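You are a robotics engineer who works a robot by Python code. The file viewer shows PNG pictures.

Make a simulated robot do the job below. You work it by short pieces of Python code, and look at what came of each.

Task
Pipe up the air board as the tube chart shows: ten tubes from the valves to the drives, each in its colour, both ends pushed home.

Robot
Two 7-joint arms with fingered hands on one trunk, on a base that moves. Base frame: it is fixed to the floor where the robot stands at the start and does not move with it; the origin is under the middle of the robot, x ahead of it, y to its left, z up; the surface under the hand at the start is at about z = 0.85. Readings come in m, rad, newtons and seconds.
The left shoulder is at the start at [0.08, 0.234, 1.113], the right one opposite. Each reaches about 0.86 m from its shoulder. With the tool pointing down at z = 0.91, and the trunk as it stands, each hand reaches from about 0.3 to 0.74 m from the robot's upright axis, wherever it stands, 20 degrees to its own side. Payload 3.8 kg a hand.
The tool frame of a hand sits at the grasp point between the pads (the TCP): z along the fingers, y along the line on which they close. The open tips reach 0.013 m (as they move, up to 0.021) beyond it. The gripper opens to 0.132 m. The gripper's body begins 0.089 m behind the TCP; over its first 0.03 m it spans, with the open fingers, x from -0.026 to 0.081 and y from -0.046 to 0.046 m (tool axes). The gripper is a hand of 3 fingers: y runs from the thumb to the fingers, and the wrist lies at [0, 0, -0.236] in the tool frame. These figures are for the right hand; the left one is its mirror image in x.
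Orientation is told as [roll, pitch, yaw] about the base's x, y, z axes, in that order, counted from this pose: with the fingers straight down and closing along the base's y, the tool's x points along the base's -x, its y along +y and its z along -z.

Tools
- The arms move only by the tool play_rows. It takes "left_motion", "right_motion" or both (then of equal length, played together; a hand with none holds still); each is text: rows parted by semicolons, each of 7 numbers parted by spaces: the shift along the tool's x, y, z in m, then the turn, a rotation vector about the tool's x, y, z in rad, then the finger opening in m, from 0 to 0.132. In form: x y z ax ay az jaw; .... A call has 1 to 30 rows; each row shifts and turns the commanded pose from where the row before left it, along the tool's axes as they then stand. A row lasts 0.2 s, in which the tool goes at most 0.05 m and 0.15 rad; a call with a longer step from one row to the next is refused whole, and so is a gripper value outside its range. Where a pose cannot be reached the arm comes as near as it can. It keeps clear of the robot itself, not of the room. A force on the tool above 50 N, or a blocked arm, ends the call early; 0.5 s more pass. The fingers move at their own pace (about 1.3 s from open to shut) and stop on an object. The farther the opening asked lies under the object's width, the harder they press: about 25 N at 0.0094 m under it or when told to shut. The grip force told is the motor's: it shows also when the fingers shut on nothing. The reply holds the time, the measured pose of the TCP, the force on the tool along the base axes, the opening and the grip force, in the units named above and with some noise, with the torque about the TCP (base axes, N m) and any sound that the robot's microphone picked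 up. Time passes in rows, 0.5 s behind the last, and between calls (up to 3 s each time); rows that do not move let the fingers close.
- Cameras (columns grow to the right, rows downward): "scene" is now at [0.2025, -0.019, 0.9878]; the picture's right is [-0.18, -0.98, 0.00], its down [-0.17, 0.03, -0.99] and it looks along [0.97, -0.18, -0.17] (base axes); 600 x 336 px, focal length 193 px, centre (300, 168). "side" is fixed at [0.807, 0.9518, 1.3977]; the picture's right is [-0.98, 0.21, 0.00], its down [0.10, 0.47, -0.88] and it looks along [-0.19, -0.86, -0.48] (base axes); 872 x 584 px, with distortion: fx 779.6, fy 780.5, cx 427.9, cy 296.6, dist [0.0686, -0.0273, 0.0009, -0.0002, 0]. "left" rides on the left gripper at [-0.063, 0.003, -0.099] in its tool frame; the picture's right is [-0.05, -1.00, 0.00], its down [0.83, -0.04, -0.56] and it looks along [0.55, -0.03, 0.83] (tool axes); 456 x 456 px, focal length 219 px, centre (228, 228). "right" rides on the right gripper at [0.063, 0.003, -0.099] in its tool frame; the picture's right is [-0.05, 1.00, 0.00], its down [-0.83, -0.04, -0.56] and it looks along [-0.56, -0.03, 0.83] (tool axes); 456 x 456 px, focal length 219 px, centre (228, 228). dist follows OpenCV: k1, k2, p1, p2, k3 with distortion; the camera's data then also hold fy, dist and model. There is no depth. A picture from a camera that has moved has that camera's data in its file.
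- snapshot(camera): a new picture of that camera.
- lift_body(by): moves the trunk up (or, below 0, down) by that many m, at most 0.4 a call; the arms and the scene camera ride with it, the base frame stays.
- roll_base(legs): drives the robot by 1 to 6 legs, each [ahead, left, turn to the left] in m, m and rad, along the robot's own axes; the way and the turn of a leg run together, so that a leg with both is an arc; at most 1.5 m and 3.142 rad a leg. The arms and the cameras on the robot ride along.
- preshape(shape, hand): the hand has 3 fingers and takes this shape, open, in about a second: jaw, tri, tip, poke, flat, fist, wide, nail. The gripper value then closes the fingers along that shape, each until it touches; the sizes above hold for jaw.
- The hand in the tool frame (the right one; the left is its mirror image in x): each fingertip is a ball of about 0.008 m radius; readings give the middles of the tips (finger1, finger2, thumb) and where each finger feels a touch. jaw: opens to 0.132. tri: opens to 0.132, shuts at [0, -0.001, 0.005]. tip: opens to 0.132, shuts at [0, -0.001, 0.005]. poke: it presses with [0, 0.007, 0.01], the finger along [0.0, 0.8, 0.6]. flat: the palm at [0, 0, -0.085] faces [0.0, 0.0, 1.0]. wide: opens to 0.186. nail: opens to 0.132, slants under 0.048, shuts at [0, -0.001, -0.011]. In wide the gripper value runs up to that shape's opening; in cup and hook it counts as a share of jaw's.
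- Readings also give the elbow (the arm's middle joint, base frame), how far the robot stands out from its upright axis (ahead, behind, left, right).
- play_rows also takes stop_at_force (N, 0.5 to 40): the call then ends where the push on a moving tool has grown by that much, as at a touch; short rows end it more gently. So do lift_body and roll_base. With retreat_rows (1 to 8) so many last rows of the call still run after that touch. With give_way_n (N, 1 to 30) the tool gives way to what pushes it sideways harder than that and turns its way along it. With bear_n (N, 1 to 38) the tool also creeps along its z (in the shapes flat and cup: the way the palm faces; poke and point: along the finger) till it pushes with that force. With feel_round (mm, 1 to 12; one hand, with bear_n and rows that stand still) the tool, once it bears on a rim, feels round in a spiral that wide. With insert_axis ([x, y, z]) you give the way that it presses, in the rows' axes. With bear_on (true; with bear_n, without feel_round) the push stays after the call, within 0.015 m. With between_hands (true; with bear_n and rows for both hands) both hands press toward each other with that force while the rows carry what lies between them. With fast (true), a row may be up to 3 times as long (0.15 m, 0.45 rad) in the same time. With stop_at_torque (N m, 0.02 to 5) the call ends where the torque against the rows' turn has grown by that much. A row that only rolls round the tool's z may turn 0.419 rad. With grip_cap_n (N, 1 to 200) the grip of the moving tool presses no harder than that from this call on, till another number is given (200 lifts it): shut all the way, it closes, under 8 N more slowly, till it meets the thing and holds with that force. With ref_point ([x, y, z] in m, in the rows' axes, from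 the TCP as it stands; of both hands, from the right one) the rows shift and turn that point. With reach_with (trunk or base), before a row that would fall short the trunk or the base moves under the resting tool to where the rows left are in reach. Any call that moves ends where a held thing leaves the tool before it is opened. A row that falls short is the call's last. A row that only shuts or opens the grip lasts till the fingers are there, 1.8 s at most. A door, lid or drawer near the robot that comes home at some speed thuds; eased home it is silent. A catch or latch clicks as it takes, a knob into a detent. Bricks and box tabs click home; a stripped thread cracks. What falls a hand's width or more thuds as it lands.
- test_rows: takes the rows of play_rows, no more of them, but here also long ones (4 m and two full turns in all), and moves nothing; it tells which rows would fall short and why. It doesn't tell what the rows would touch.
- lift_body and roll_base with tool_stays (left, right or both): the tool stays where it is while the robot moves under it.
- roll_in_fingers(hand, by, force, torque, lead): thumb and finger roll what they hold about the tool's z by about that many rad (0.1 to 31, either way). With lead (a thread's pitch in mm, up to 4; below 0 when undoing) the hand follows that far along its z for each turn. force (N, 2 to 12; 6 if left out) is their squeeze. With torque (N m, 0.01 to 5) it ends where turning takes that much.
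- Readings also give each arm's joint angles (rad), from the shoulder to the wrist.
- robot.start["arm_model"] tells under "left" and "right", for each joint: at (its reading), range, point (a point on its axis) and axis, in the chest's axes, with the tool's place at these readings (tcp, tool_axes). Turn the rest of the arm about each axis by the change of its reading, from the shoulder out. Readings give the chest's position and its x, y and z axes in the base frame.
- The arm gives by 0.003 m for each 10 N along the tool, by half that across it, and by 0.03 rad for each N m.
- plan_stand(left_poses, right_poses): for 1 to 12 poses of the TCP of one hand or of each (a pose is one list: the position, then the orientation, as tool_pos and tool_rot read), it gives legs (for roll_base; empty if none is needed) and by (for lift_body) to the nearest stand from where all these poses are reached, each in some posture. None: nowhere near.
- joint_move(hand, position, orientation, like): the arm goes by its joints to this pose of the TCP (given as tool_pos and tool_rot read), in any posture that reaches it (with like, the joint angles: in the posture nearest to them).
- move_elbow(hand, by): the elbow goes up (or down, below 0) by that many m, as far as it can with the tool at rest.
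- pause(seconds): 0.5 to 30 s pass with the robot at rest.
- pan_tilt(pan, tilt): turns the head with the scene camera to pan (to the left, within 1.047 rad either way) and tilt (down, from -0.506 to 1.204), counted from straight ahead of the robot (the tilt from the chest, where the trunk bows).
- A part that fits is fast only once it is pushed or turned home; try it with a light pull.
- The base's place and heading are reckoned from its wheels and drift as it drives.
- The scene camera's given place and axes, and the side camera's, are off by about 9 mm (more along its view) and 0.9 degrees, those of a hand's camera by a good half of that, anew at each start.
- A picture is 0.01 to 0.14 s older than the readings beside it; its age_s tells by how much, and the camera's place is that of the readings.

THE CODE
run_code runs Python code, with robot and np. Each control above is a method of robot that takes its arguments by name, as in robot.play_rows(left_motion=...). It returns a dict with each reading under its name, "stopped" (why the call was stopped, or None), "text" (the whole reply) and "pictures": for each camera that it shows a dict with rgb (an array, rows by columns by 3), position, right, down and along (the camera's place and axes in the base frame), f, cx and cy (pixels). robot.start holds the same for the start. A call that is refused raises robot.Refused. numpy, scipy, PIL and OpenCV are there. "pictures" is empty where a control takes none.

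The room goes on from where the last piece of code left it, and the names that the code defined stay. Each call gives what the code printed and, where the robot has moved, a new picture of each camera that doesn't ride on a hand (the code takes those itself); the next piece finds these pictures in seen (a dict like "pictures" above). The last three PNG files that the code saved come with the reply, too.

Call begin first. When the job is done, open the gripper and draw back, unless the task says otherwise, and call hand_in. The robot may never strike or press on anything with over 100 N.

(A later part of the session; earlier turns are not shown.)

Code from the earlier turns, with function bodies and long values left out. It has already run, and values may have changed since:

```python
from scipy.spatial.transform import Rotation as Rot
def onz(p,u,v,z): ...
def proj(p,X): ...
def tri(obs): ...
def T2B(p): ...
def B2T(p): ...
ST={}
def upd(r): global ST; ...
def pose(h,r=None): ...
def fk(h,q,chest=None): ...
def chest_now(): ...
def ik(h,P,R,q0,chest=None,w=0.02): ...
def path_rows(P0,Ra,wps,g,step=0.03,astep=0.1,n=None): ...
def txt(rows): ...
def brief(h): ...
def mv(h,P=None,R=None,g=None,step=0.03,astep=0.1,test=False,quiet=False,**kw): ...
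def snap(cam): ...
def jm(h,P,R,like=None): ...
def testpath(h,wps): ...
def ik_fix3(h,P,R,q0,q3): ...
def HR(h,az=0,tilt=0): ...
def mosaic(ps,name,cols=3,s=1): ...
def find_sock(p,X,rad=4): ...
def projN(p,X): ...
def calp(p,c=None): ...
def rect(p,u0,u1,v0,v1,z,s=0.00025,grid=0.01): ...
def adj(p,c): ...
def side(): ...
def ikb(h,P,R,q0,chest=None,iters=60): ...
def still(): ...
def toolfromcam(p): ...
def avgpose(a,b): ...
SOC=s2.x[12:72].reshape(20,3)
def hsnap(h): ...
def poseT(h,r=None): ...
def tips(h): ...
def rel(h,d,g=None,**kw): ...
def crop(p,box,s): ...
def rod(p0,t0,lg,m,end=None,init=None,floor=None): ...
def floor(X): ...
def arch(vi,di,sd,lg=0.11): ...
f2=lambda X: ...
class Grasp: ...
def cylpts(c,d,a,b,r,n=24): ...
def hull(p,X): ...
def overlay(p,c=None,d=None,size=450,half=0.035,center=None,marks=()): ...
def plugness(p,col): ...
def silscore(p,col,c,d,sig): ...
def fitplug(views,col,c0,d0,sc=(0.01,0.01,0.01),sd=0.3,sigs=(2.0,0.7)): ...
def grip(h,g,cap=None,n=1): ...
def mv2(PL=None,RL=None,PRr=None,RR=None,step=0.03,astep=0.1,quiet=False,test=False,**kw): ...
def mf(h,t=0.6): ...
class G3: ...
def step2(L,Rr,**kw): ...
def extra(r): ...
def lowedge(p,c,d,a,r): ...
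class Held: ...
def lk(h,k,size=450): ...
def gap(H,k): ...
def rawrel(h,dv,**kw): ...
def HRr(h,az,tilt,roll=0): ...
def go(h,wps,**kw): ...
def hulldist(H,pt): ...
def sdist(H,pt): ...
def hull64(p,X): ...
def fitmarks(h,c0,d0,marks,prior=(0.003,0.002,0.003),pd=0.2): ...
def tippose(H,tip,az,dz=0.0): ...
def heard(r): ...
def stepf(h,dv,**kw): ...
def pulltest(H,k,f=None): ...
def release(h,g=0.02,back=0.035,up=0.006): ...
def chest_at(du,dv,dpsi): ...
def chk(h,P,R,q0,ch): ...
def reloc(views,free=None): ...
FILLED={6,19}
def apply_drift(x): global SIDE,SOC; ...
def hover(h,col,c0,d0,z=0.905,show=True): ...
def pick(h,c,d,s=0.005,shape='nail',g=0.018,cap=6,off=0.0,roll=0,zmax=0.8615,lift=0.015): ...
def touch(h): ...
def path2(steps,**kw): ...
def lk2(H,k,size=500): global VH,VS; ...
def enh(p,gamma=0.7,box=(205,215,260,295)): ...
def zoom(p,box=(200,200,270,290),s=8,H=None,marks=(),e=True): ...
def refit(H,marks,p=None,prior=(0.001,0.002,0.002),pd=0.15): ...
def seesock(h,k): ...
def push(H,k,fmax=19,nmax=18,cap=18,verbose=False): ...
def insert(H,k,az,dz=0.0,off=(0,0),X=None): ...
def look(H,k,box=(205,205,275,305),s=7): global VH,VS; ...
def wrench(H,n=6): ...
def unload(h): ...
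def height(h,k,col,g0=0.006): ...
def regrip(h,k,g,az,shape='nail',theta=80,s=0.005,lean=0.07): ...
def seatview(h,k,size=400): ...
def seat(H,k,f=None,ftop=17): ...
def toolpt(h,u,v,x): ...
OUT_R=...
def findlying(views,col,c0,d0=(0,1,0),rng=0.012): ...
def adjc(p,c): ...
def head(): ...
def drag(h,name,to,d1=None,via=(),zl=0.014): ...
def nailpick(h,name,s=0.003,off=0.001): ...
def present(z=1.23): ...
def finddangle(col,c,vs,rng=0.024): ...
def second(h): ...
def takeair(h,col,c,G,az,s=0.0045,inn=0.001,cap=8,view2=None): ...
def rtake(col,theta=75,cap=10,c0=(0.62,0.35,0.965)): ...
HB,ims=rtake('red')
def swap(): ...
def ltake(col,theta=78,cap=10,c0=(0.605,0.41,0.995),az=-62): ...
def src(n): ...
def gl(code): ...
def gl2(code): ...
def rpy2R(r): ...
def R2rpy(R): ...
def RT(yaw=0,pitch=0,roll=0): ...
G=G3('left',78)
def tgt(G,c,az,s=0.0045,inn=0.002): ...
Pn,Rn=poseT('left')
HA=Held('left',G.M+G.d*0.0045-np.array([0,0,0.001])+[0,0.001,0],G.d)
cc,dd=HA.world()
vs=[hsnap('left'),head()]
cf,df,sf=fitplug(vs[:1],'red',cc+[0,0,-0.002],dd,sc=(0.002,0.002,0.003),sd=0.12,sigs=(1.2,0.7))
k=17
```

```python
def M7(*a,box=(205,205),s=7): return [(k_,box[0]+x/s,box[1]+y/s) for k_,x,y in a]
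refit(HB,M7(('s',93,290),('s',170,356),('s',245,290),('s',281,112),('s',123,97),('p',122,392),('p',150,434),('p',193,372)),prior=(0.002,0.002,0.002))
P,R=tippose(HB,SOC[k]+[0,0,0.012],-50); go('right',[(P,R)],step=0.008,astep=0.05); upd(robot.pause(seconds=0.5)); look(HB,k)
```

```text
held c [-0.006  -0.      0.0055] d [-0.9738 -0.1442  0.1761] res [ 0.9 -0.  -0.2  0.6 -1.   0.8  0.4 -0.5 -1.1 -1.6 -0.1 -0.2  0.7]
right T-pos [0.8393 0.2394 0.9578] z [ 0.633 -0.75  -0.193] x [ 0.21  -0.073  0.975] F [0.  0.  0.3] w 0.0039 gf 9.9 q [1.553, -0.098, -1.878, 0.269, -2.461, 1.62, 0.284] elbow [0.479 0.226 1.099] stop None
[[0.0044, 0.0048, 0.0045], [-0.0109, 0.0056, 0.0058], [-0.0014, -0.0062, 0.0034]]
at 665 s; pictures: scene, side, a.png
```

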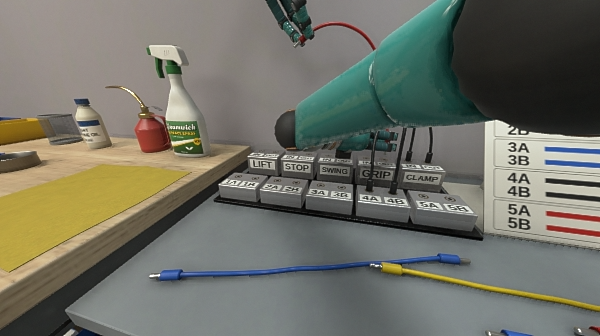

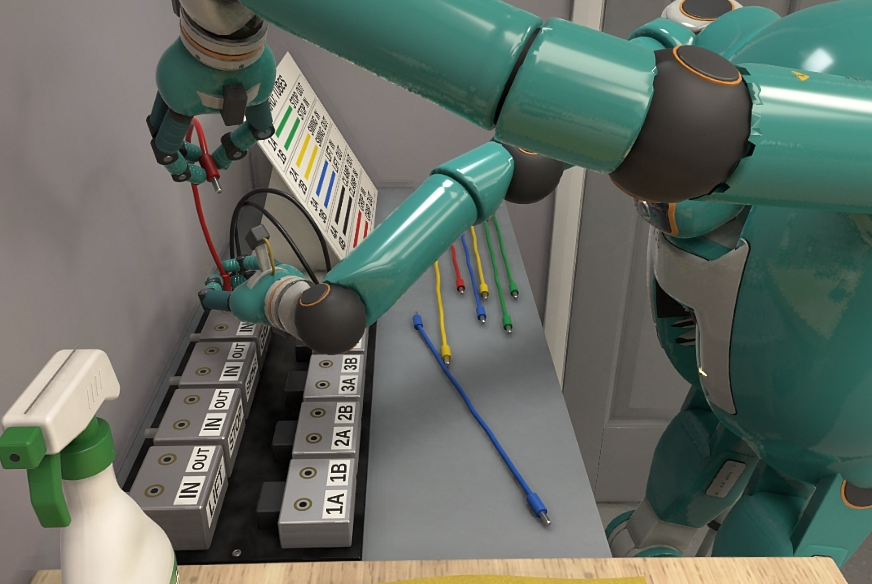

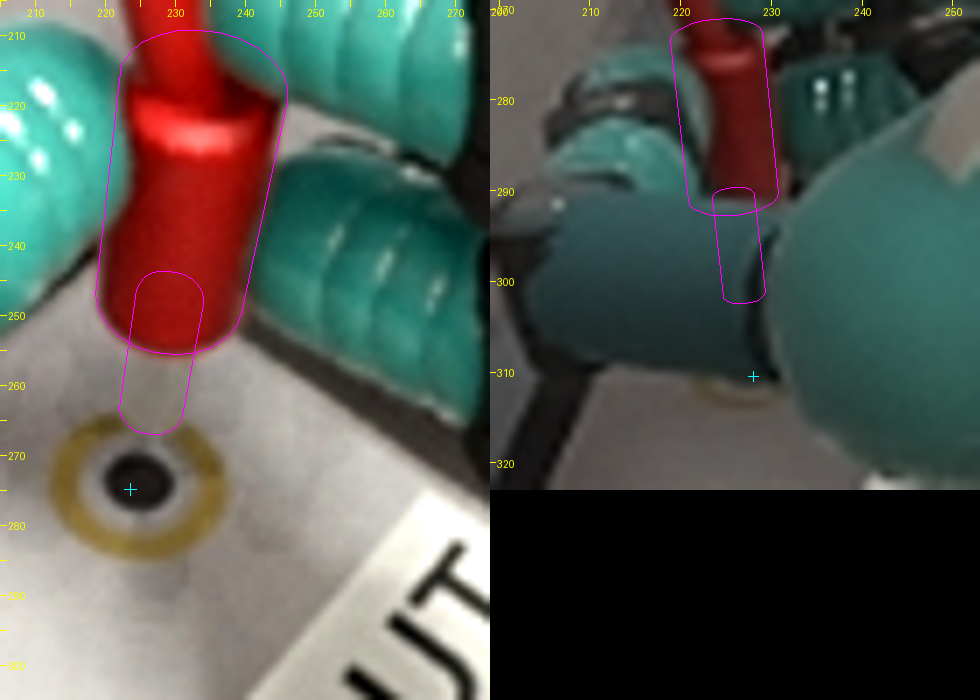

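```python
for az in(-50,-46,-43):
    print(az,testpath('right',[tippose(HB,SOC[k]+[0,0,0.01],az),tippose(HB,SOC[k]+[0,0,-0.022],az)])[:200])
    P,R=tippose(HB,SOC[k]+[0,0,-0.022],az); print(ikb('right',P,R,ST['right_joint angles']))
```

```text
-50 right hand would fall short: row 2 (row 2: the arm is stretched; short by 0.028 m and 0.0 rad; the last pose is in reach with the trunk moved by -0.1 m; with reach_with the robot looks for a place fro
(array([ 1.5042, -0.0798, -1.8797,  0.3349, -2.5071,  1.6466,  0.3207]), np.float64(0.015170377841759177), np.float64(0.009707000549650704), array([0.4503, 0.2428, 1.0686]))
-46 every row is in reach
right fingertips at the last pose, as now bent (base frame): [[0.87, 0.055, 0.936], [0.863, 0.054, 0.913], [0.883, 0.068, 0.921]]
(array([ 1.4887, -0.0974, -1.9054,  0.3002, -2.5154,  1.5716,  0.3103]), np.float64(0.00030615822464953), np.float64(0.0007989367136811135), array([0.4787, 0.2185, 1.0825]))
-43 every row is in reach
right fingertips at the last pose, as now bent (base frame): [[0.87, 0.055, 0.936], [0.863, 0.054, 0.913], [0.883, 0.068, 0.921]]
(array([ 1.5339,  0.0278, -1.9235,  0.5813, -2.5077,  1.6382,  0.4007]), np.float64(3.4021815010030383e-16), np.float64(3.7782526900333004e-16), array([0.5052, 0.1914, 1.1031]))
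at 665 s; pictures: scene, side
```

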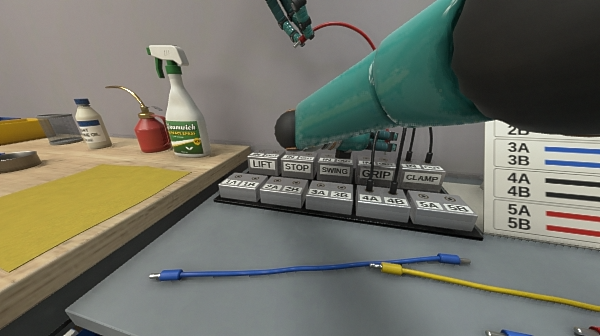

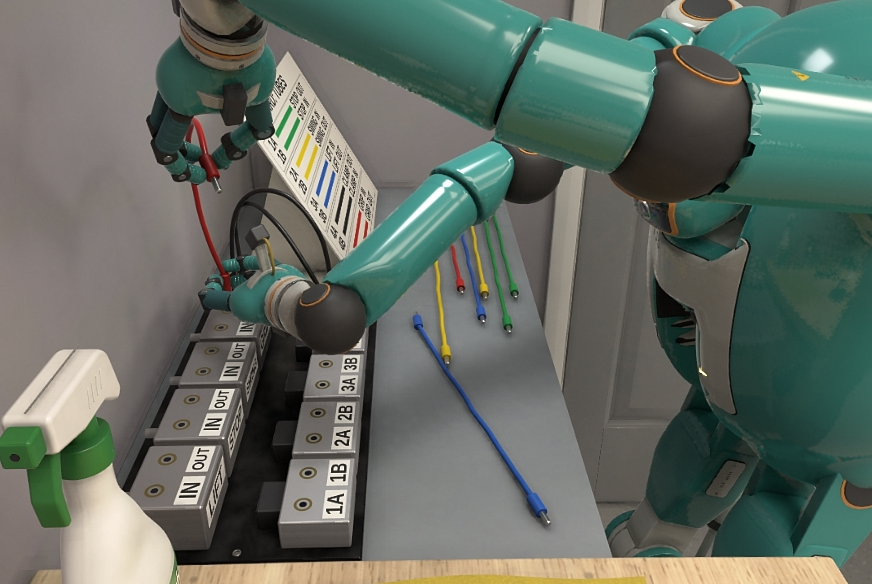

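```python
az=-44
go('right',[tippose(HB,SOC[k]+[0,0,0.012],az)],step=0.008,astep=0.04); upd(robot.pause(seconds=0.5))
ok,f=insert(HB,k,az)
look(HB,k)
```

```text
right T-pos [0.8397 0.2396 0.9578] z [ 0.706 -0.686 -0.173] x [ 0.228 -0.011  0.974] F [-0.2 -1.   0.2] w 0.0039 gf 10.3 q [1.623, 0.08, -1.951, 0.689, -2.423, 1.693, 0.401] elbow [0.514 0.187 1.132] stop None
  socket seen off by [ 0.0001 -0.0015]
  aim err [-0.0004 -0.0002  0.0004]
  first stop gap 0.0105
   ['heard: snap']
  push (gap mm:N) 10.0:3 7.6:3 6.8:4 3.8:7 3.3:11 -0.7:9 [ 0.2 -0.3  9.2] [[0.0055, 0.0055, 0.0053], [-0.0113, 0.0053, 0.005], [-0.0016, -0.0059, 0.0042]]
[[0.0055, 0.0055, 0.0053], [-0.0113, 0.0053, 0.005], [-0.0016, -0.0059, 0.0042]]
at 675 s; pictures: scene, side, a.png
```

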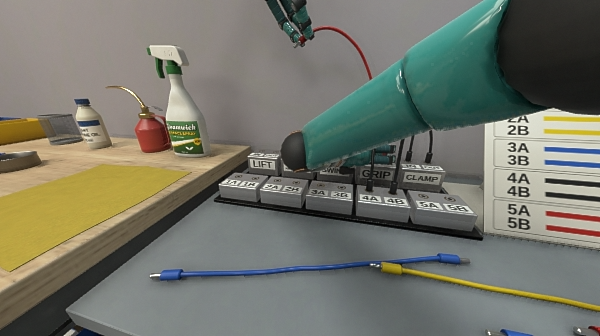

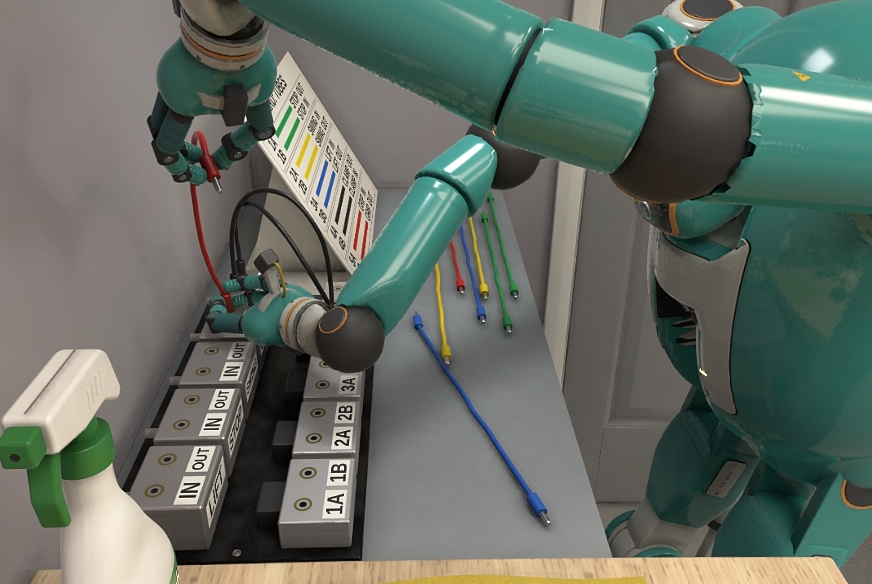

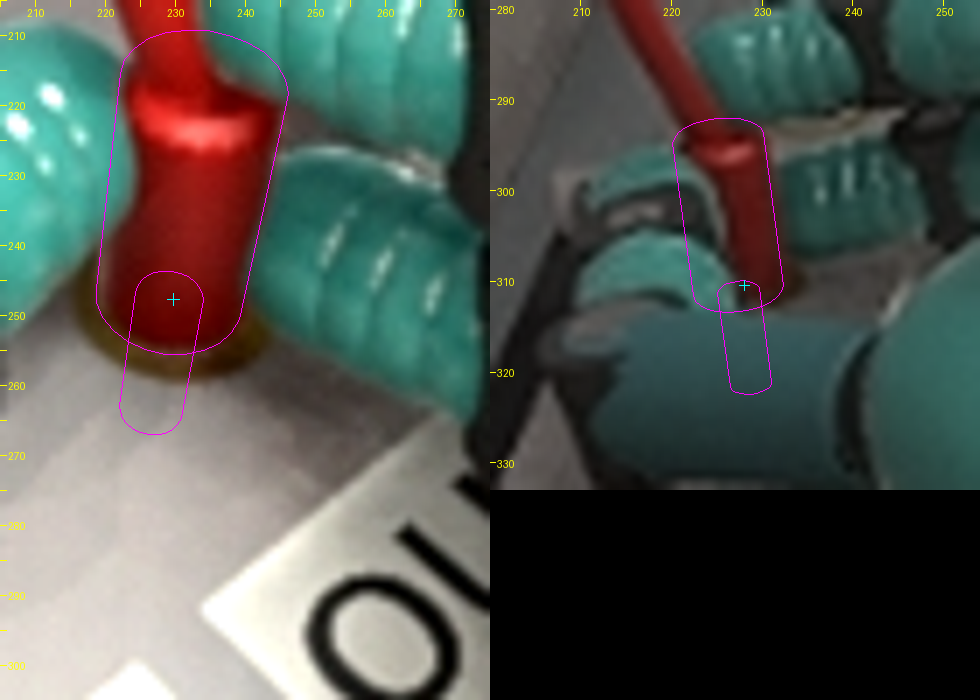

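```python
def finish(H,k,f=None,g=0.02,back=0.035,up=0.006):
    h=H.h; ok=pulltest(H,k,f)
    if not ok: print('PULL TEST FAILED'); return False
    seat(H,k,ftop=15); unload(h); release(h,g,back,up); FILLED.add(k); return True
finish(HB,k,f)
mosaic([seatview('right',k),hsnap('right')['rgb']],'a.png'); print(OUT_R)
```

```text
pull [-0.4 -0.5 -4.7] rise 0.0011
  seat 0.1:2 -0.3:8 -0.4:11 -0.8:13 -1.4:15 [[0.0061, 0.005, 0.0056], [-0.0116, 0.0051, 0.0047], [-0.001, -0.006, 0.0044]]
right T-pos [0.8147 0.2636 0.9393] z [ 0.711 -0.679 -0.182] x [ 0.23  -0.019  0.973] F [0.2 0.6 0.6] w 0.0225 gf 0.1 q [1.606, 0.017, -1.951, 0.684, -2.414, 1.73, 0.44] elbow [0.507 0.201 1.12 ] stop None
[([0.79, 0.27, 0.975], array([[ 0.3018, -0.766 ,  0.5675],
       [-0.3596, -0.6428, -0.6764],
       [ 0.8829,  0.    , -0.4695]])), ([0.73, 0.35, 0.99], array([[ 0.6288, -0.342 ,  0.6983],
       [-0.2289, -0.9397, -0.2542],
       [ 0.7431,  0.    , -0.6691]])), ([0.63, 0.32, 1.04], array([[ 0.8067,  0.1736,  0.5649],
       [ 0.1422, -0.9848,  0.0996],
       [ 0.5736,  0.    , -0.8192]])), ([0.61, 0.09, 1.13], array([[ 0.883 ,  0.342 ,  0.3214],
       [ 0.3214, -0.9397,  0.117 ],
       [ 0.342 ,  0.    , -0.9397]]))]
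at 687 s; pictures: scene, side, a.png
```

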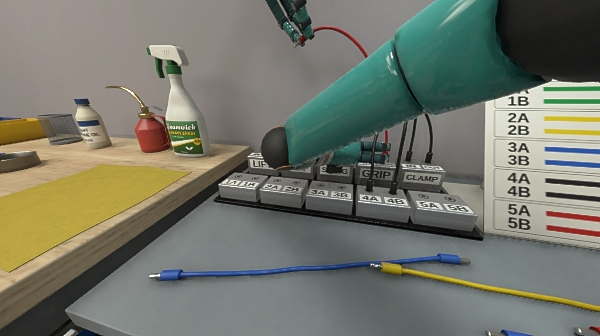

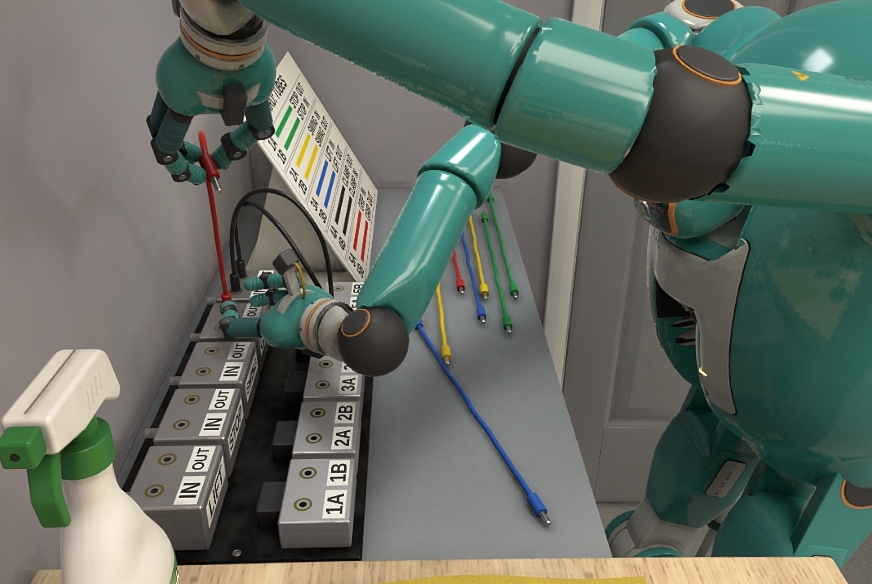

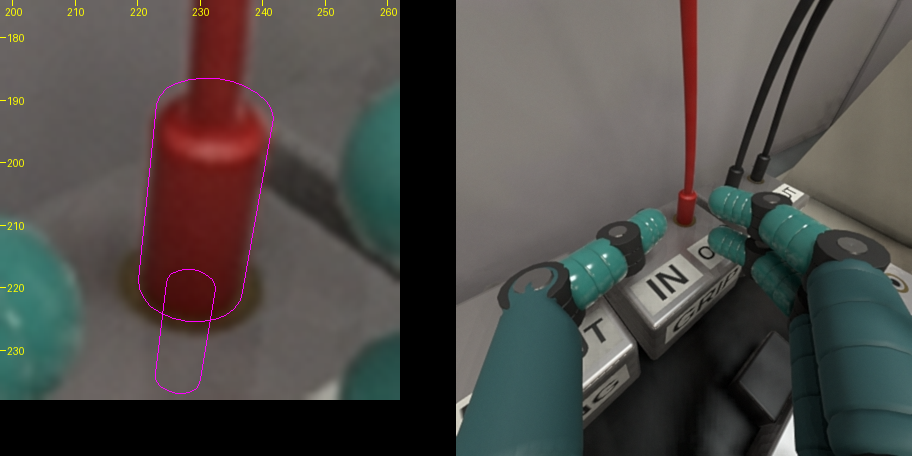

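```python
r=go('right',[([0.79,0.30,0.98],HR('right',-42,65)),([0.73,0.37,1.0],HR('right',-20,48)),([0.63,0.33,1.04],HR('right',10,35)),OUT_R[-1]])
k=9
for az in(-10,0,8):
    wps=[([0.74,0.28,1.14],HR('left',-30,40)),([0.67,0.18,1.08],HR('left',az-5,42)),([0.675,0.15,1.0],HR('left',az,60)),tippose(HA,SOC[k]+[0,0,0.016],az),tippose(HA,SOC[k]+[0,0,-0.022],az)]
    print(az,testpath('left',wps)[:330])
print(SOC[9],touch('left'))
```

```text
right T-pos [0.6096 0.0879 1.1305] z [ 0.326  0.116 -0.938] x [0.883 0.319 0.346] F [0.2 0.7 0.3] w 0.0225 gf 0.1 q [1.803, 1.59, -1.196, 2.21, -1.375, 1.456, -0.658] elbow [ 0.417 -0.215  1.31 ] stop None
-10 every row is in reach
left fingertips at the last pose, as now bent (base frame): [[0.736, -0.004, 0.917], [0.732, 0.003, 0.894], [0.725, -0.02, 0.904]]
0 every row is in reach
left fingertips at the last pose, as now bent (base frame): [[0.735, -0.003, 0.917], [0.73, 0.004, 0.894], [0.727, -0.021, 0.904]]
8 every row is in reach
left fingertips at the last pose, as now bent (base frame): [[0.734, -0.002, 0.916], [0.728, 0.004, 0.894], [0.729, -0.021, 0.904]]
[0.7151 0.1396 0.8907] [[-0.0067, 0.0049, 0.0048], [0.0117, 0.0056, 0.0044], [-0.0006, -0.0056, 0.004]]
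at 693 s; pictures: scene, side
```

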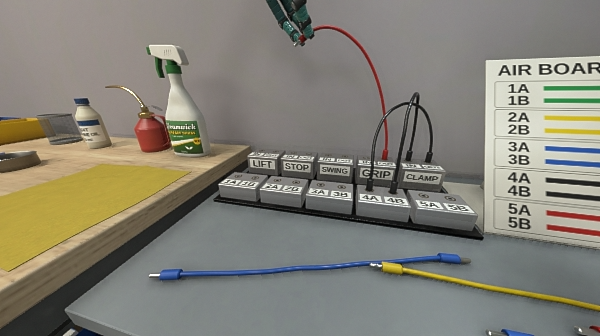

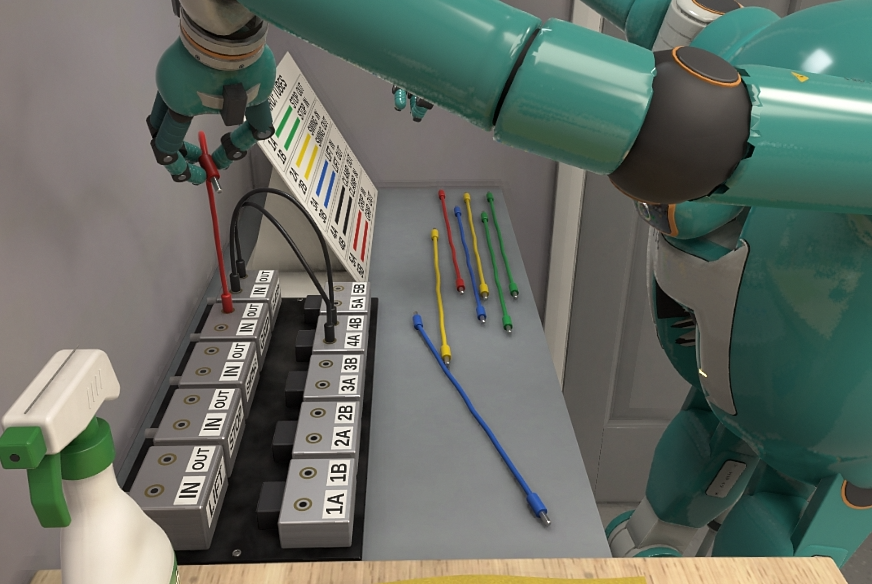

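```python
PARK_R=([0.56,-0.06,1.16],HR('right',25,20))
r=go('right',[PARK_R])
az=-5
r=go('left',[([0.74,0.28,1.14],HR('left',-30,40)),([0.68,0.18,1.09],HR('left',az-5,42)),([0.68,0.15,1.0],HR('left',az,60))],step=0.02,astep=0.08)
print(touch('left'))
mosaic([hsnap('left')],'a.png')
```

```text
right T-pos [ 0.5617 -0.0583  1.161 ] z [ 0.31  0.14 -0.94] x [0.85  0.403 0.34 ] F [ 0.1  0.1 -0.4] w 0.0225 gf 0.1 q [1.733, 2.103, -1.148, 2.194, -1.14, 1.464, -1.262] elbow [ 0.262 -0.269  1.301] stop None
left T-pos [0.6791 0.1487 0.9994] z [ 0.863 -0.073 -0.5  ] x [-0.498  0.043 -0.866] F [-0.1  0.5 -0.7] w 0.0065 gf 9.7 q [1.82, 0.11, -1.567, 1.597, -2.601, 1.407, 0.264] elbow [0.468 0.45  1.208] stop None
[[-0.006, 0.0049, 0.0055], [0.0108, 0.0058, 0.0036], [0.0008, -0.0058, 0.0042]]
at 699 s; pictures: scene, side, a.png
```

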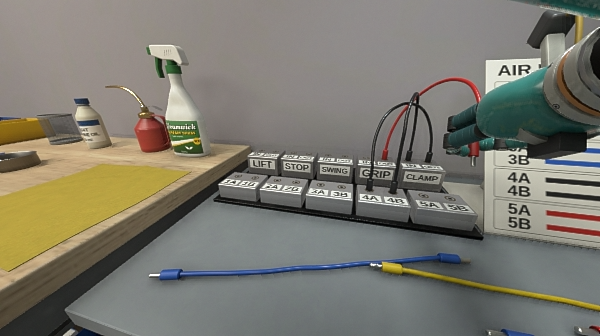

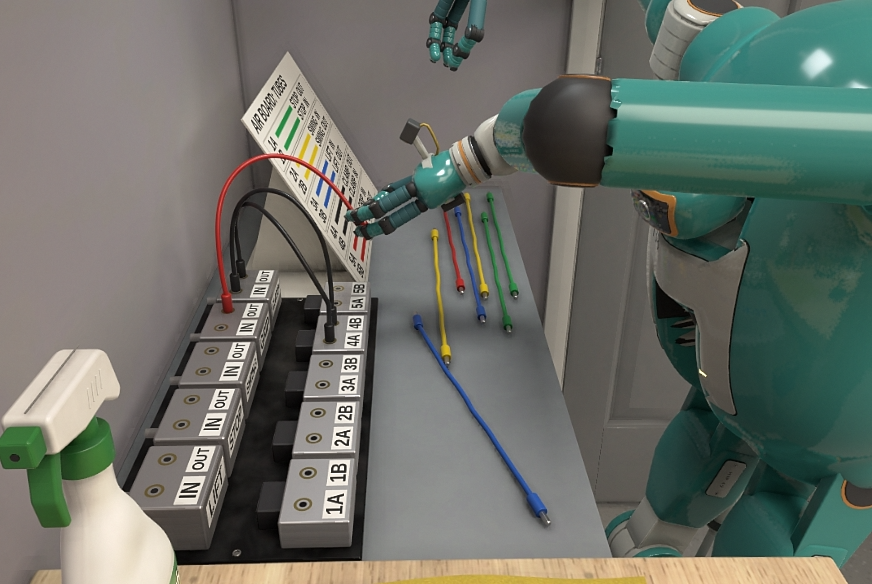

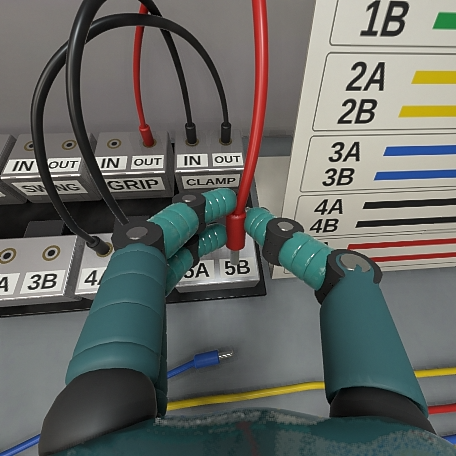

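```python
r=go('left',[tippose(HA,SOC[k]+[-0.01,0.003,0.035],az),tippose(HA,SOC[k]+[0,0,0.016],az)],step=0.012,astep=0.06); upd(robot.pause(seconds=0.5)); look(HA,k)
```

```text
left T-pos [0.7122 0.1406 0.9443] z [ 0.958 -0.084 -0.275] x [-0.27   0.066 -0.96 ] F [-0.3  0.5  0.2] w 0.0065 gf 10.4 q [1.848, -0.075, -1.927, 1.381, -2.805, 1.319, 0.588] elbow [0.45  0.399 1.188] stop None
[[-0.0056, 0.0065, 0.0048], [0.0109, 0.0058, 0.0041], [0.0, -0.0064, 0.0041]]
at 701 s; pictures: scene, side, a.png
```

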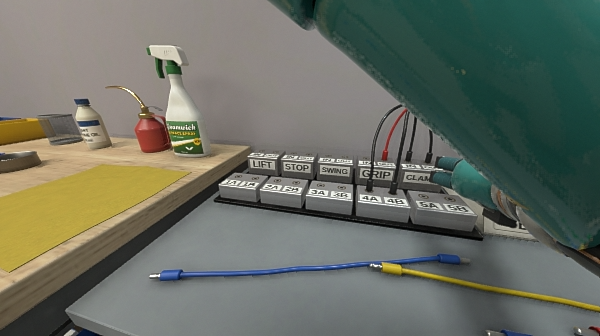

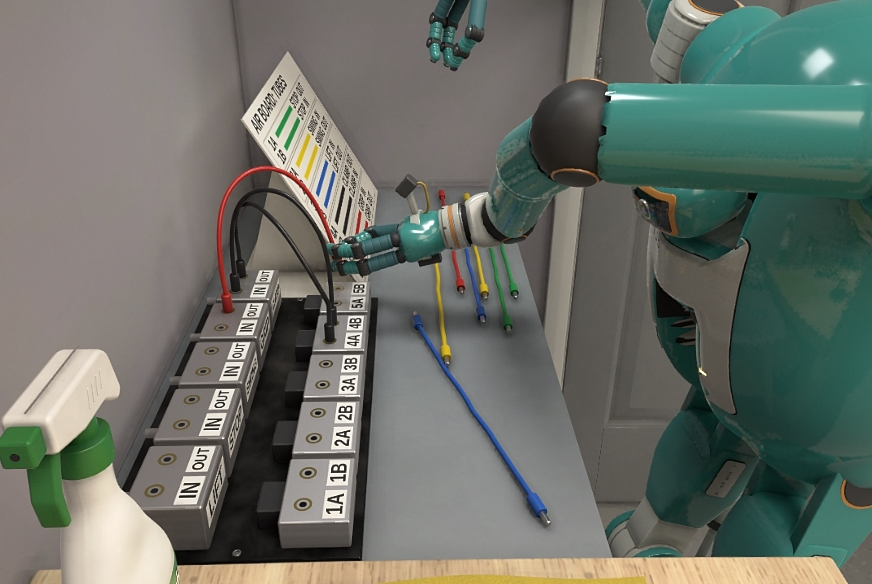

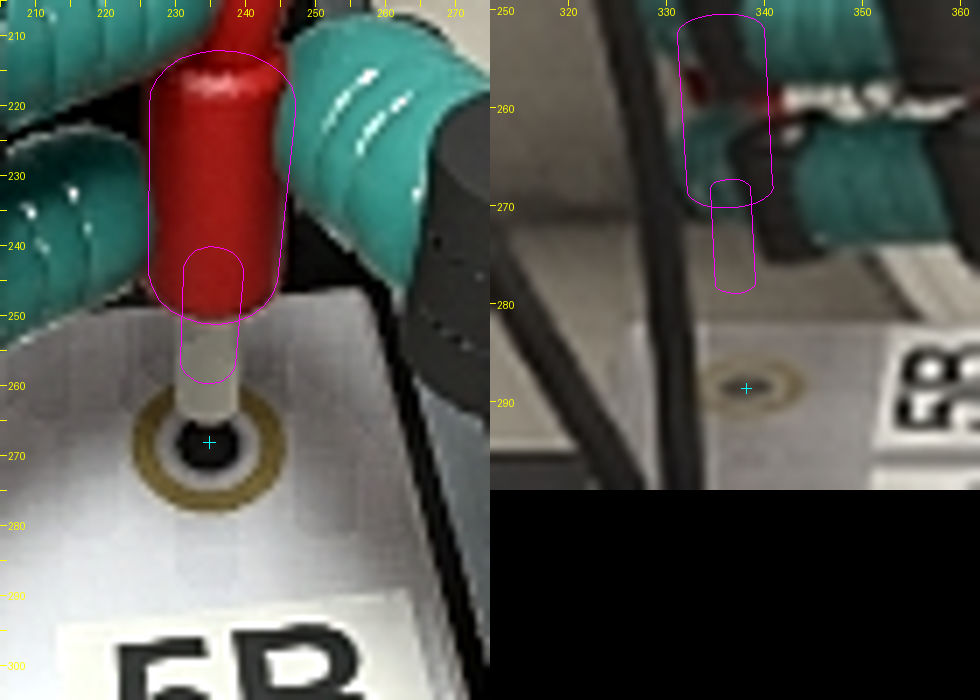

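```python
refit(HA,M7(('s',213,320),('s',150,270),('s',278,270),('s',152,90),('s',286,80),('p',177,385),('p',239,385),('p',208,421)),prior=(0.002,0.002,0.0015),pd=0.25)
c,d=HA.world(); print(c,d)
mosaic([zoom(VH,(205,195,275,285),7,H=HA,marks=[SOC[k]]),zoom(VS,(320,240,370,300),9,e=True),overlay(VS,c,d,490,0.035,center=(c+SOC[k])/2,marks=[SOC[k]])],'a.png')
```

```text
held c [ 0.0079 -0.0006  0.0075] d [ 0.9991 -0.0427  0.0021] res [-0.1  0.1  1.2 -1.1 -0.  -0.2 -0.8 -0.1 -1.1 -1.3  0.8  0.3  0.1]
[0.7175 0.1397 0.9346] [-0.2738  0.0232 -0.9615]
at 701 s; pictures: a.png
```

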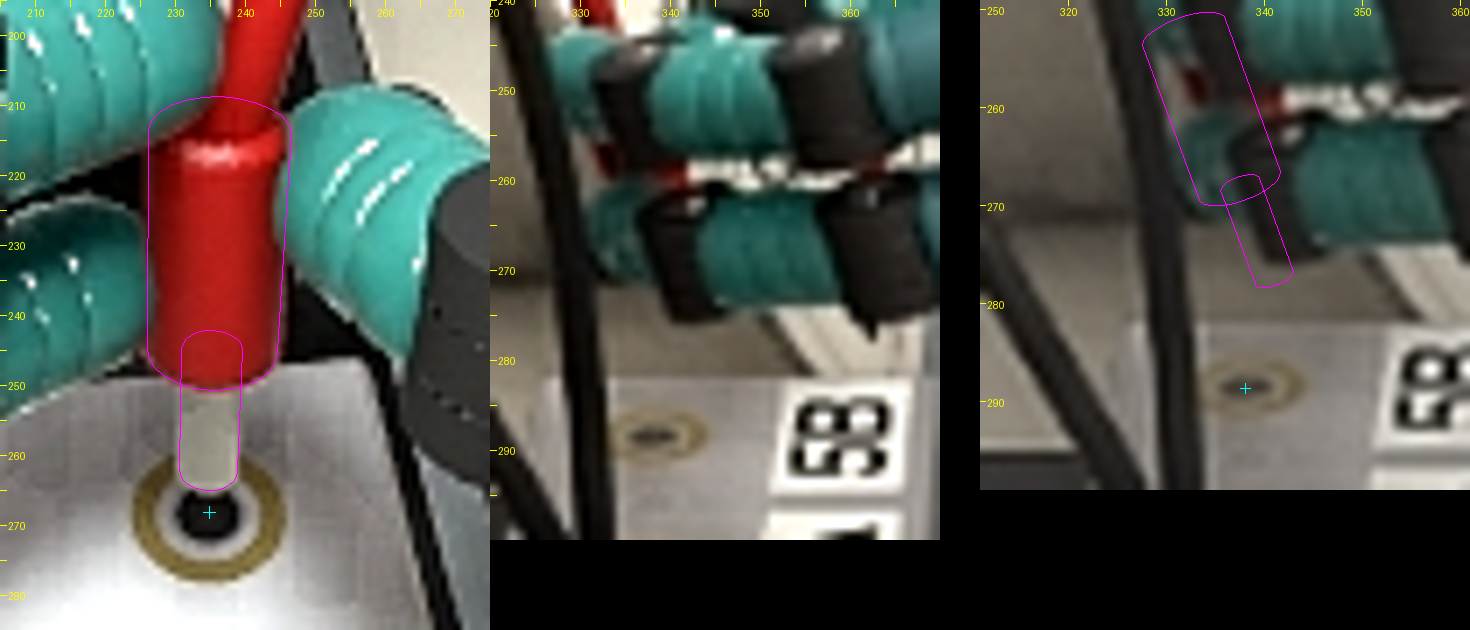

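```python
def tipposeR(H,tip,R): return np.array(tip)-R@(H.M+H.d*0.027),R
for az_ in(-5,0,5,10):
    for t_ in(80,85,90):
        R=HRr('left',az_,t_,2.4*0)
        print(az_,t_,testpath('left',[tipposeR(HA,SOC[k]+[0,0,0.012],R),tipposeR(HA,SOC[k]+[0,0,-0.022],R)])[:110].split('\n')[0])
```

```text
-5 80 every row is in reach
-5 85 every row is in reach
-5 90 every row is in reach
0 80 every row is in reach
0 85 every row is in reach
0 90 every row is in reach
5 80 every row is in reach
5 85 every row is in reach
5 90 left hand would fall short: row 2 (row 2: the arm would meet the robot's body; short by 0.021 m and 0.0 rad; a
10 80 left hand would fall short: row 2 (row 2: the arm would meet the robot's body; short by 0.006 m and 0.0 rad; a
10 85 left hand would fall short: row 2 (row 2: the arm would meet the robot's body; short by 0.026 m and 0.0 rad; a
10 90 left hand would fall short: row 2 (row 2: the arm would meet the robot's body; short by 0.034 m and 0.017 rad;
at 701 s; pictures: scene, side
```

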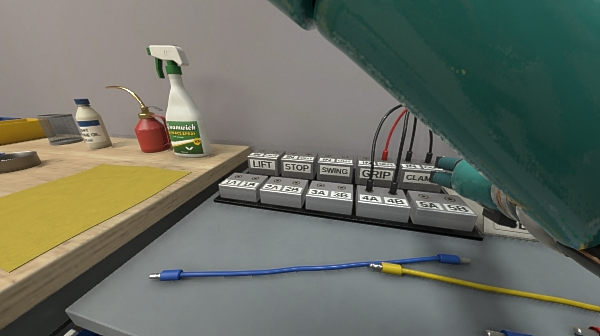

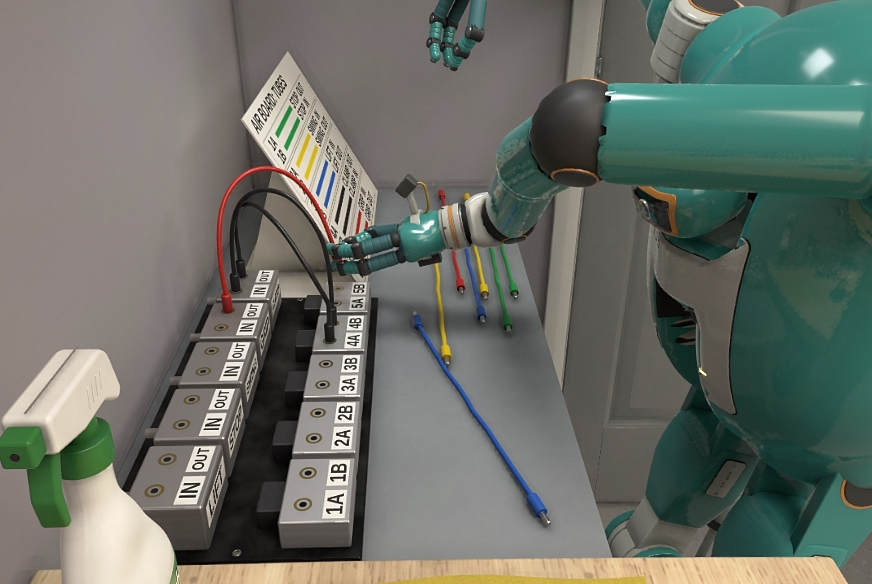

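```python
R=HRr('left',-3,85,0); Rp=HA.pose(np.zeros(3),-3)[1]
# keep the sideways lean of the plug at zero, tilt 85
Rq=Rp@Rot.from_euler('y',5,degrees=True).as_matrix()
if Rq[2,2]>Rp[2,2]: Rq=Rp@Rot.from_euler('y',-5,degrees=True).as_matrix()
print(Rq[:,2],Rq@HA.d)
go('left',[tipposeR(HA,SOC[k]+[0,0,0.012],Rq)],step=0.008,astep=0.05); upd(robot.pause(seconds=0.5)); look(HA,k)
```

```text
[ 0.9948 -0.0484 -0.0892] [-0.087   0.0044 -0.9962]
left T-pos [0.7109 0.1408 0.9373] z [ 0.995 -0.047 -0.085] x [-0.083  0.052 -0.995] F [0.3 0.1 0.4] w 0.0065 gf 9.9 q [1.855, -0.232, -2.121, 1.251, -2.833, 1.433, 0.782] elbow [0.434 0.356 1.174] stop None
[[-0.0059, 0.0054, 0.005], [0.0114, 0.0059, 0.0038], [-0.0003, -0.0063, 0.0041]]
at 703 s; pictures: scene, side, a.png
```

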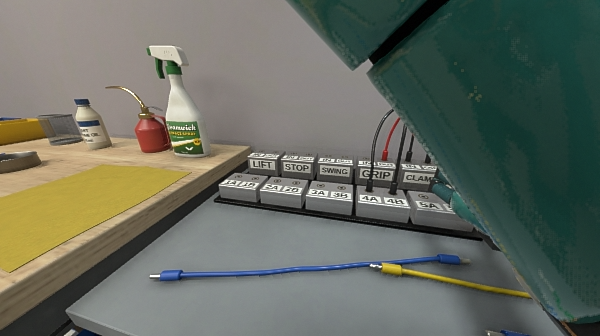

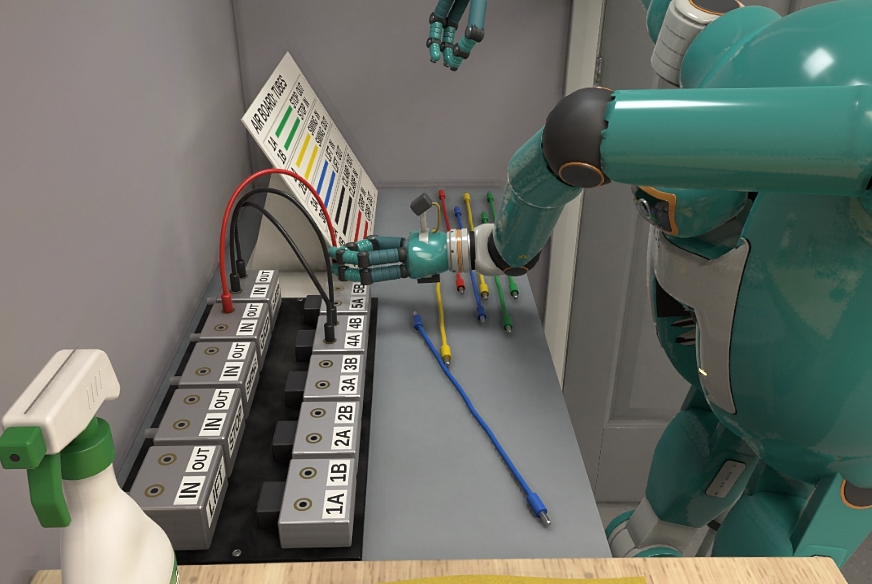

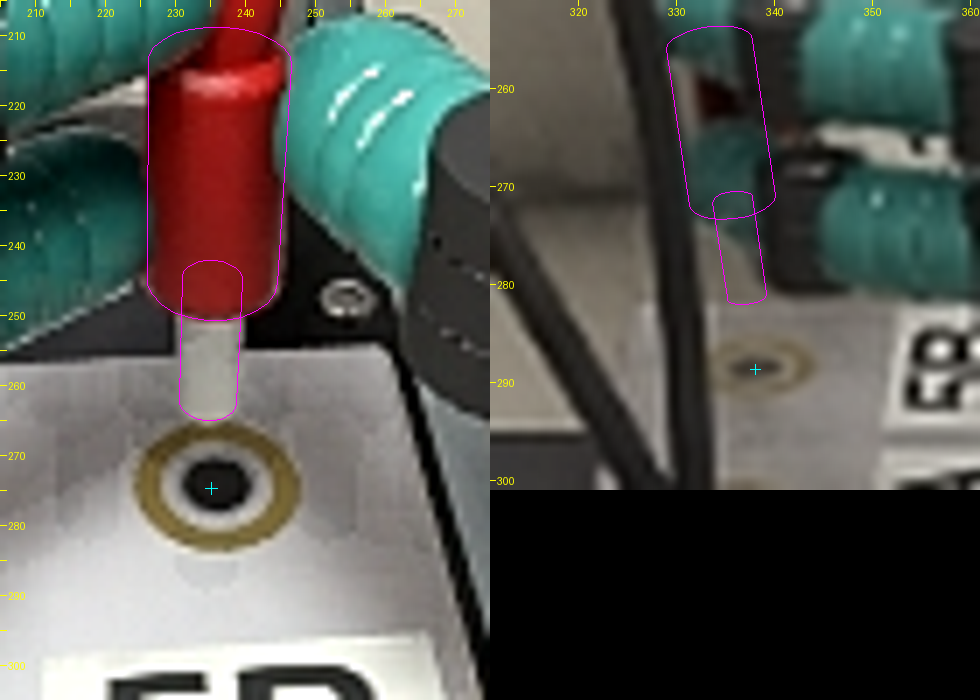

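```python
def campos(h): return calp(dict(cam=h,tool=(np.zeros(3),np.eye(3)),f=218.8,cx=228.,cy=228.))['position']
def slide(H,dist):
    "shift the model along the camera's ray through the pin's tip"
    t=H.M+H.d*0.027; r=t-campos(H.h); r/=np.linalg.norm(r); H.set(H.M+r*dist,H.d)
def enter(H,k,R=None,X=None,pre=0.008,over=0.005):
    h=H.h; R=poseT(h)[1] if R is None else R; X=seesock(h,k) if X is None else X
    t=H.M+H.d*0.027; r=t-campos(h); r=R@r/np.linalg.norm(r)
    P,_=tipposeR(H,X-r*pre+[0,0,0.0005],R); mv(h,P,R,step=0.006,astep=0.05,quiet=True); upd(robot.pause(seconds=0.5))
    err=P-poseT(h)[0]; print('  aim err',err)
    p1=hsnap(h)
    rr=mv(h,P+r*(pre+over)+err*0.5,R,step=0.001,stop_at_force=1.5,quiet=True); c,d=H.world()
    print('  stopped',rr['stopped'] is not None,'tip-X',c+d*0.027-X,'F',B2T(rr[h+'_wrist_force']).round(1))
    p2=hsnap(h)
    return [zoom(p,(205,205,275,305),6,H=H,marks=[X]) for p in(p1,p2)]
slide(HA,-0.0035); print(HA.M)
ims=enter(HA,k,Rq,over=0.002); mosaic(ims,'a.png')
```

```text
[ 0.0056 -0.0004  0.0049]
  socket seen off by [ 0.0005 -0.0007]
  aim err [-0.0008  0.0004  0.0004]
  stopped False tip-X [ 0.0013 -0.0002 -0.0005] F [-1.   0.6  0.3]
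at 706 s; pictures: scene, side, a.png
```

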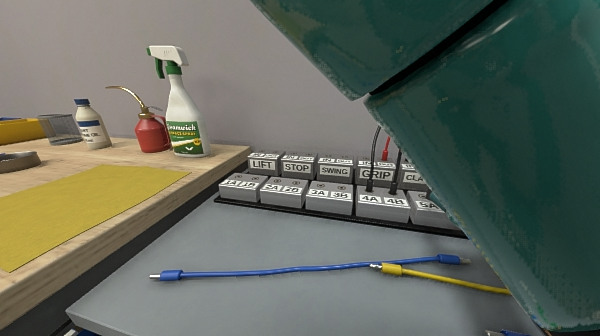

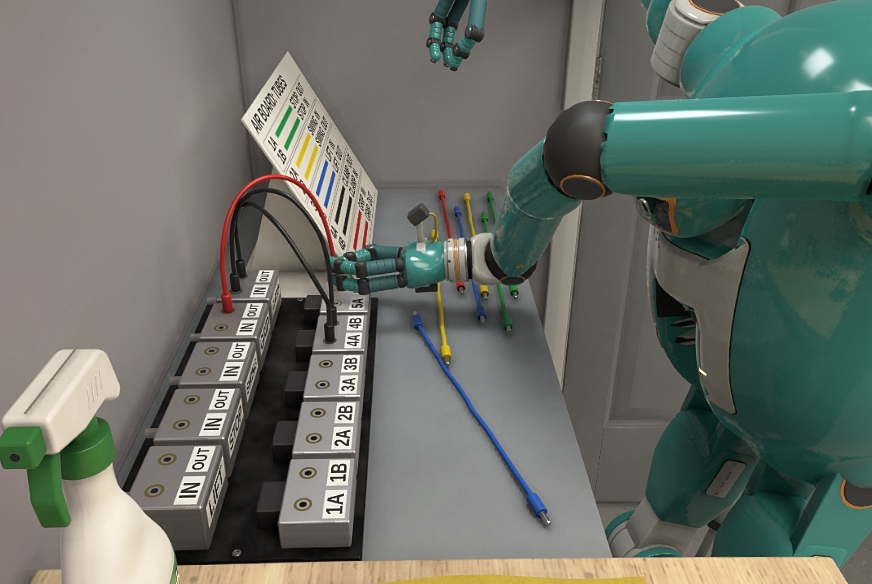

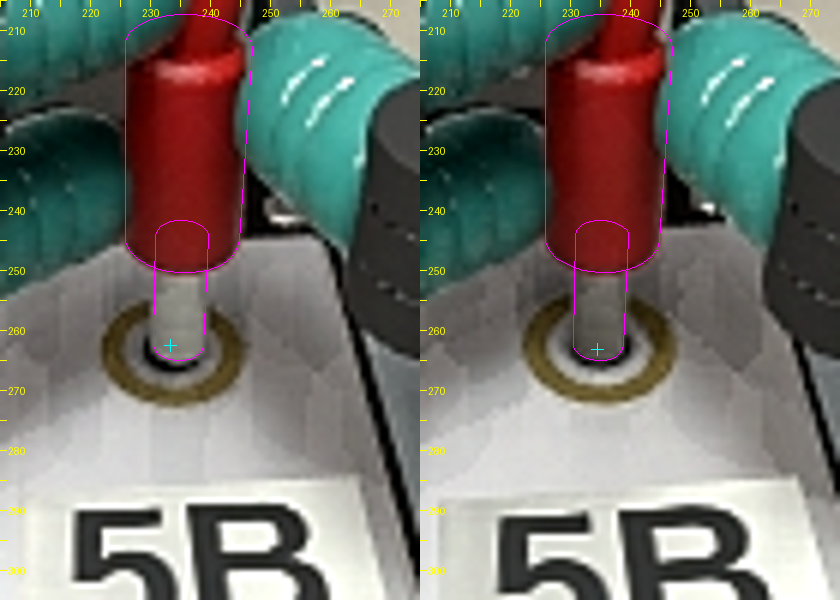

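```python
def upright(H,k,X=None):
    "with the tip in the hole: put the grasp point over the hole and let the plug swivel"
    h=H.h; X=SOC[k] if X is None else X; P,R=poseT(h); t=-H.M[0]/H.d[0]; Q=P+R@(H.M+H.d*t)
    dv=np.r_[(X-Q)[:2],0]; n=max(1,int(np.linalg.norm(dv)/0.0015+0.999))
    for i in range(n): f,_=stepf(h,dv/n+[0,0,-0.0004])
    P,R=poseT(h); Q=P+R@(H.M+H.d*t); H.setworld(Q+np.array([0,0,1.])*t,np.array([0,0,-1.])); print('  upright by',dv,f.round(1),'gap %.4f'%gap(H,k))
r=rel('left',[-0.001,0,-0.003],step=0.001,stop_at_force=2.5,quiet=True); print(r['stopped'],gap(HA,k),mf('left'))
upright(HA,k,SOC[k]+[0.0005,-0.0007,0])
ok,f=push(HA,k); look(HA,k)
```

```text
None 0.011196540300032809 [ 0.6398 -0.5717  1.83  ]
  upright by [-0.002   0.0005  0.    ] [ 0.9 -1.1  1.8] gap 0.0105
   ['heard: snap']
  push (gap mm:N) 9.1:4 6.1:3 6.1:6 4.9:11 2.8:12 0.3:9 [ 0.2 -0.4  9.5] [[-0.0061, 0.0039, 0.0047], [0.0126, 0.0055, 0.0038], [0.0004, -0.0058, 0.0045]]
[[-0.0061, 0.0039, 0.0047], [0.0126, 0.0055, 0.0038], [0.0004, -0.0058, 0.0045]]
at 715 s; pictures: scene, side, a.png
```

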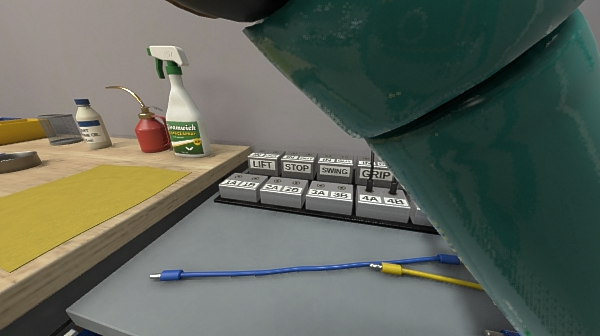

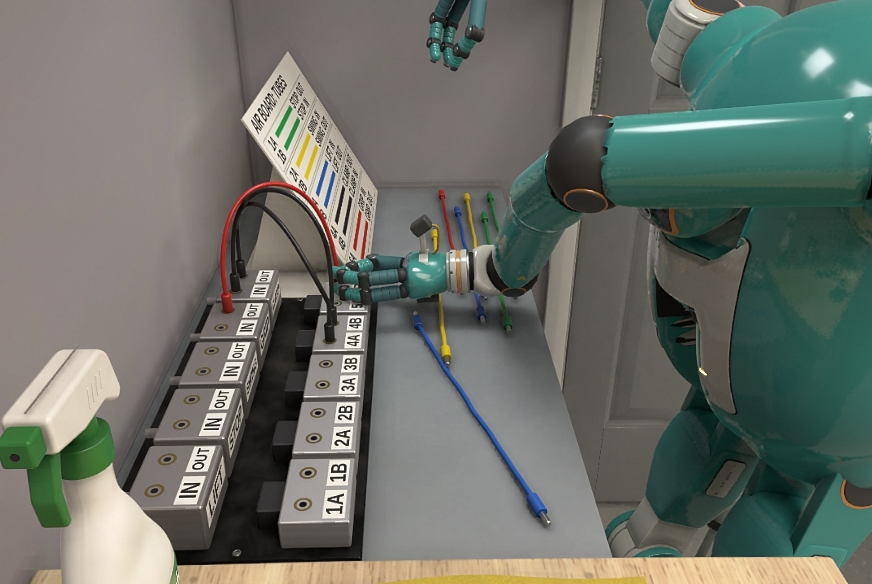

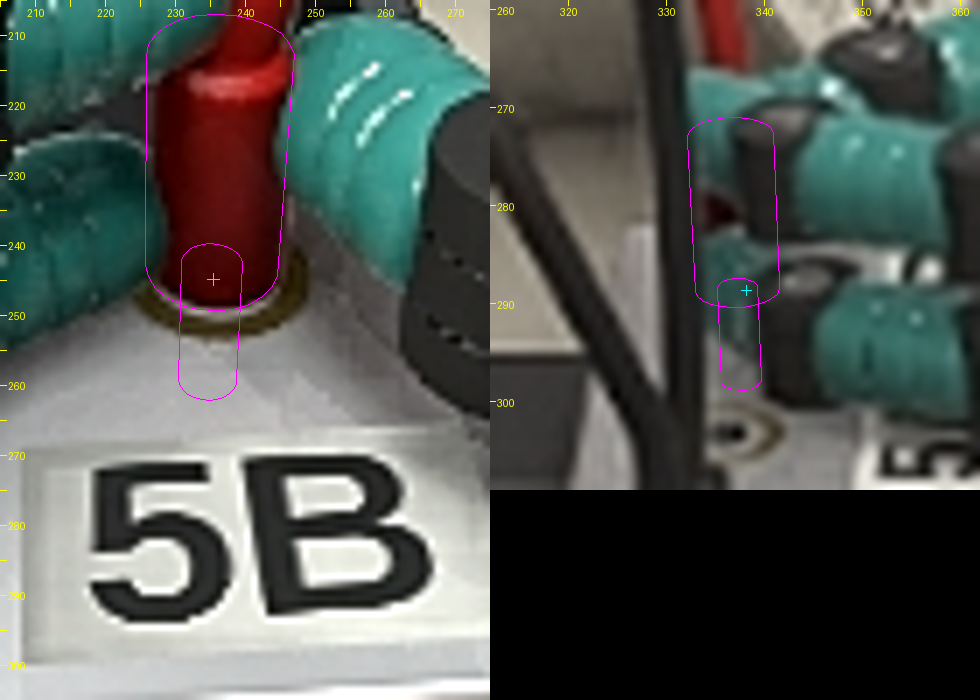

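```python
finish(HA,k,f,g=0.017,back=0.03,up=0.006)
mosaic([seatview('left',k),hsnap('left')['rgb']],'a.png')
```

```text
pull [-0.8  1.3 -9.1] rise 0.0010
  seat 1.2:7 -1.0:10 -1.0:13 -0.7:16 [[-0.0055, 0.0035, 0.0052], [0.0131, 0.007, 0.0039], [0.0, -0.0072, 0.0041]]
left T-pos [0.6804 0.1422 0.9173] z [ 0.994 -0.054 -0.091] x [-0.089  0.049 -0.995] F [ 0.5  0.4 -0.3] w 0.0159 gf 0.1 q [1.824, -0.251, -2.136, 1.319, -2.85, 1.518, 0.819] elbow [0.43  0.352 1.161] stop None
at 728 s; pictures: scene, side, a.png
```

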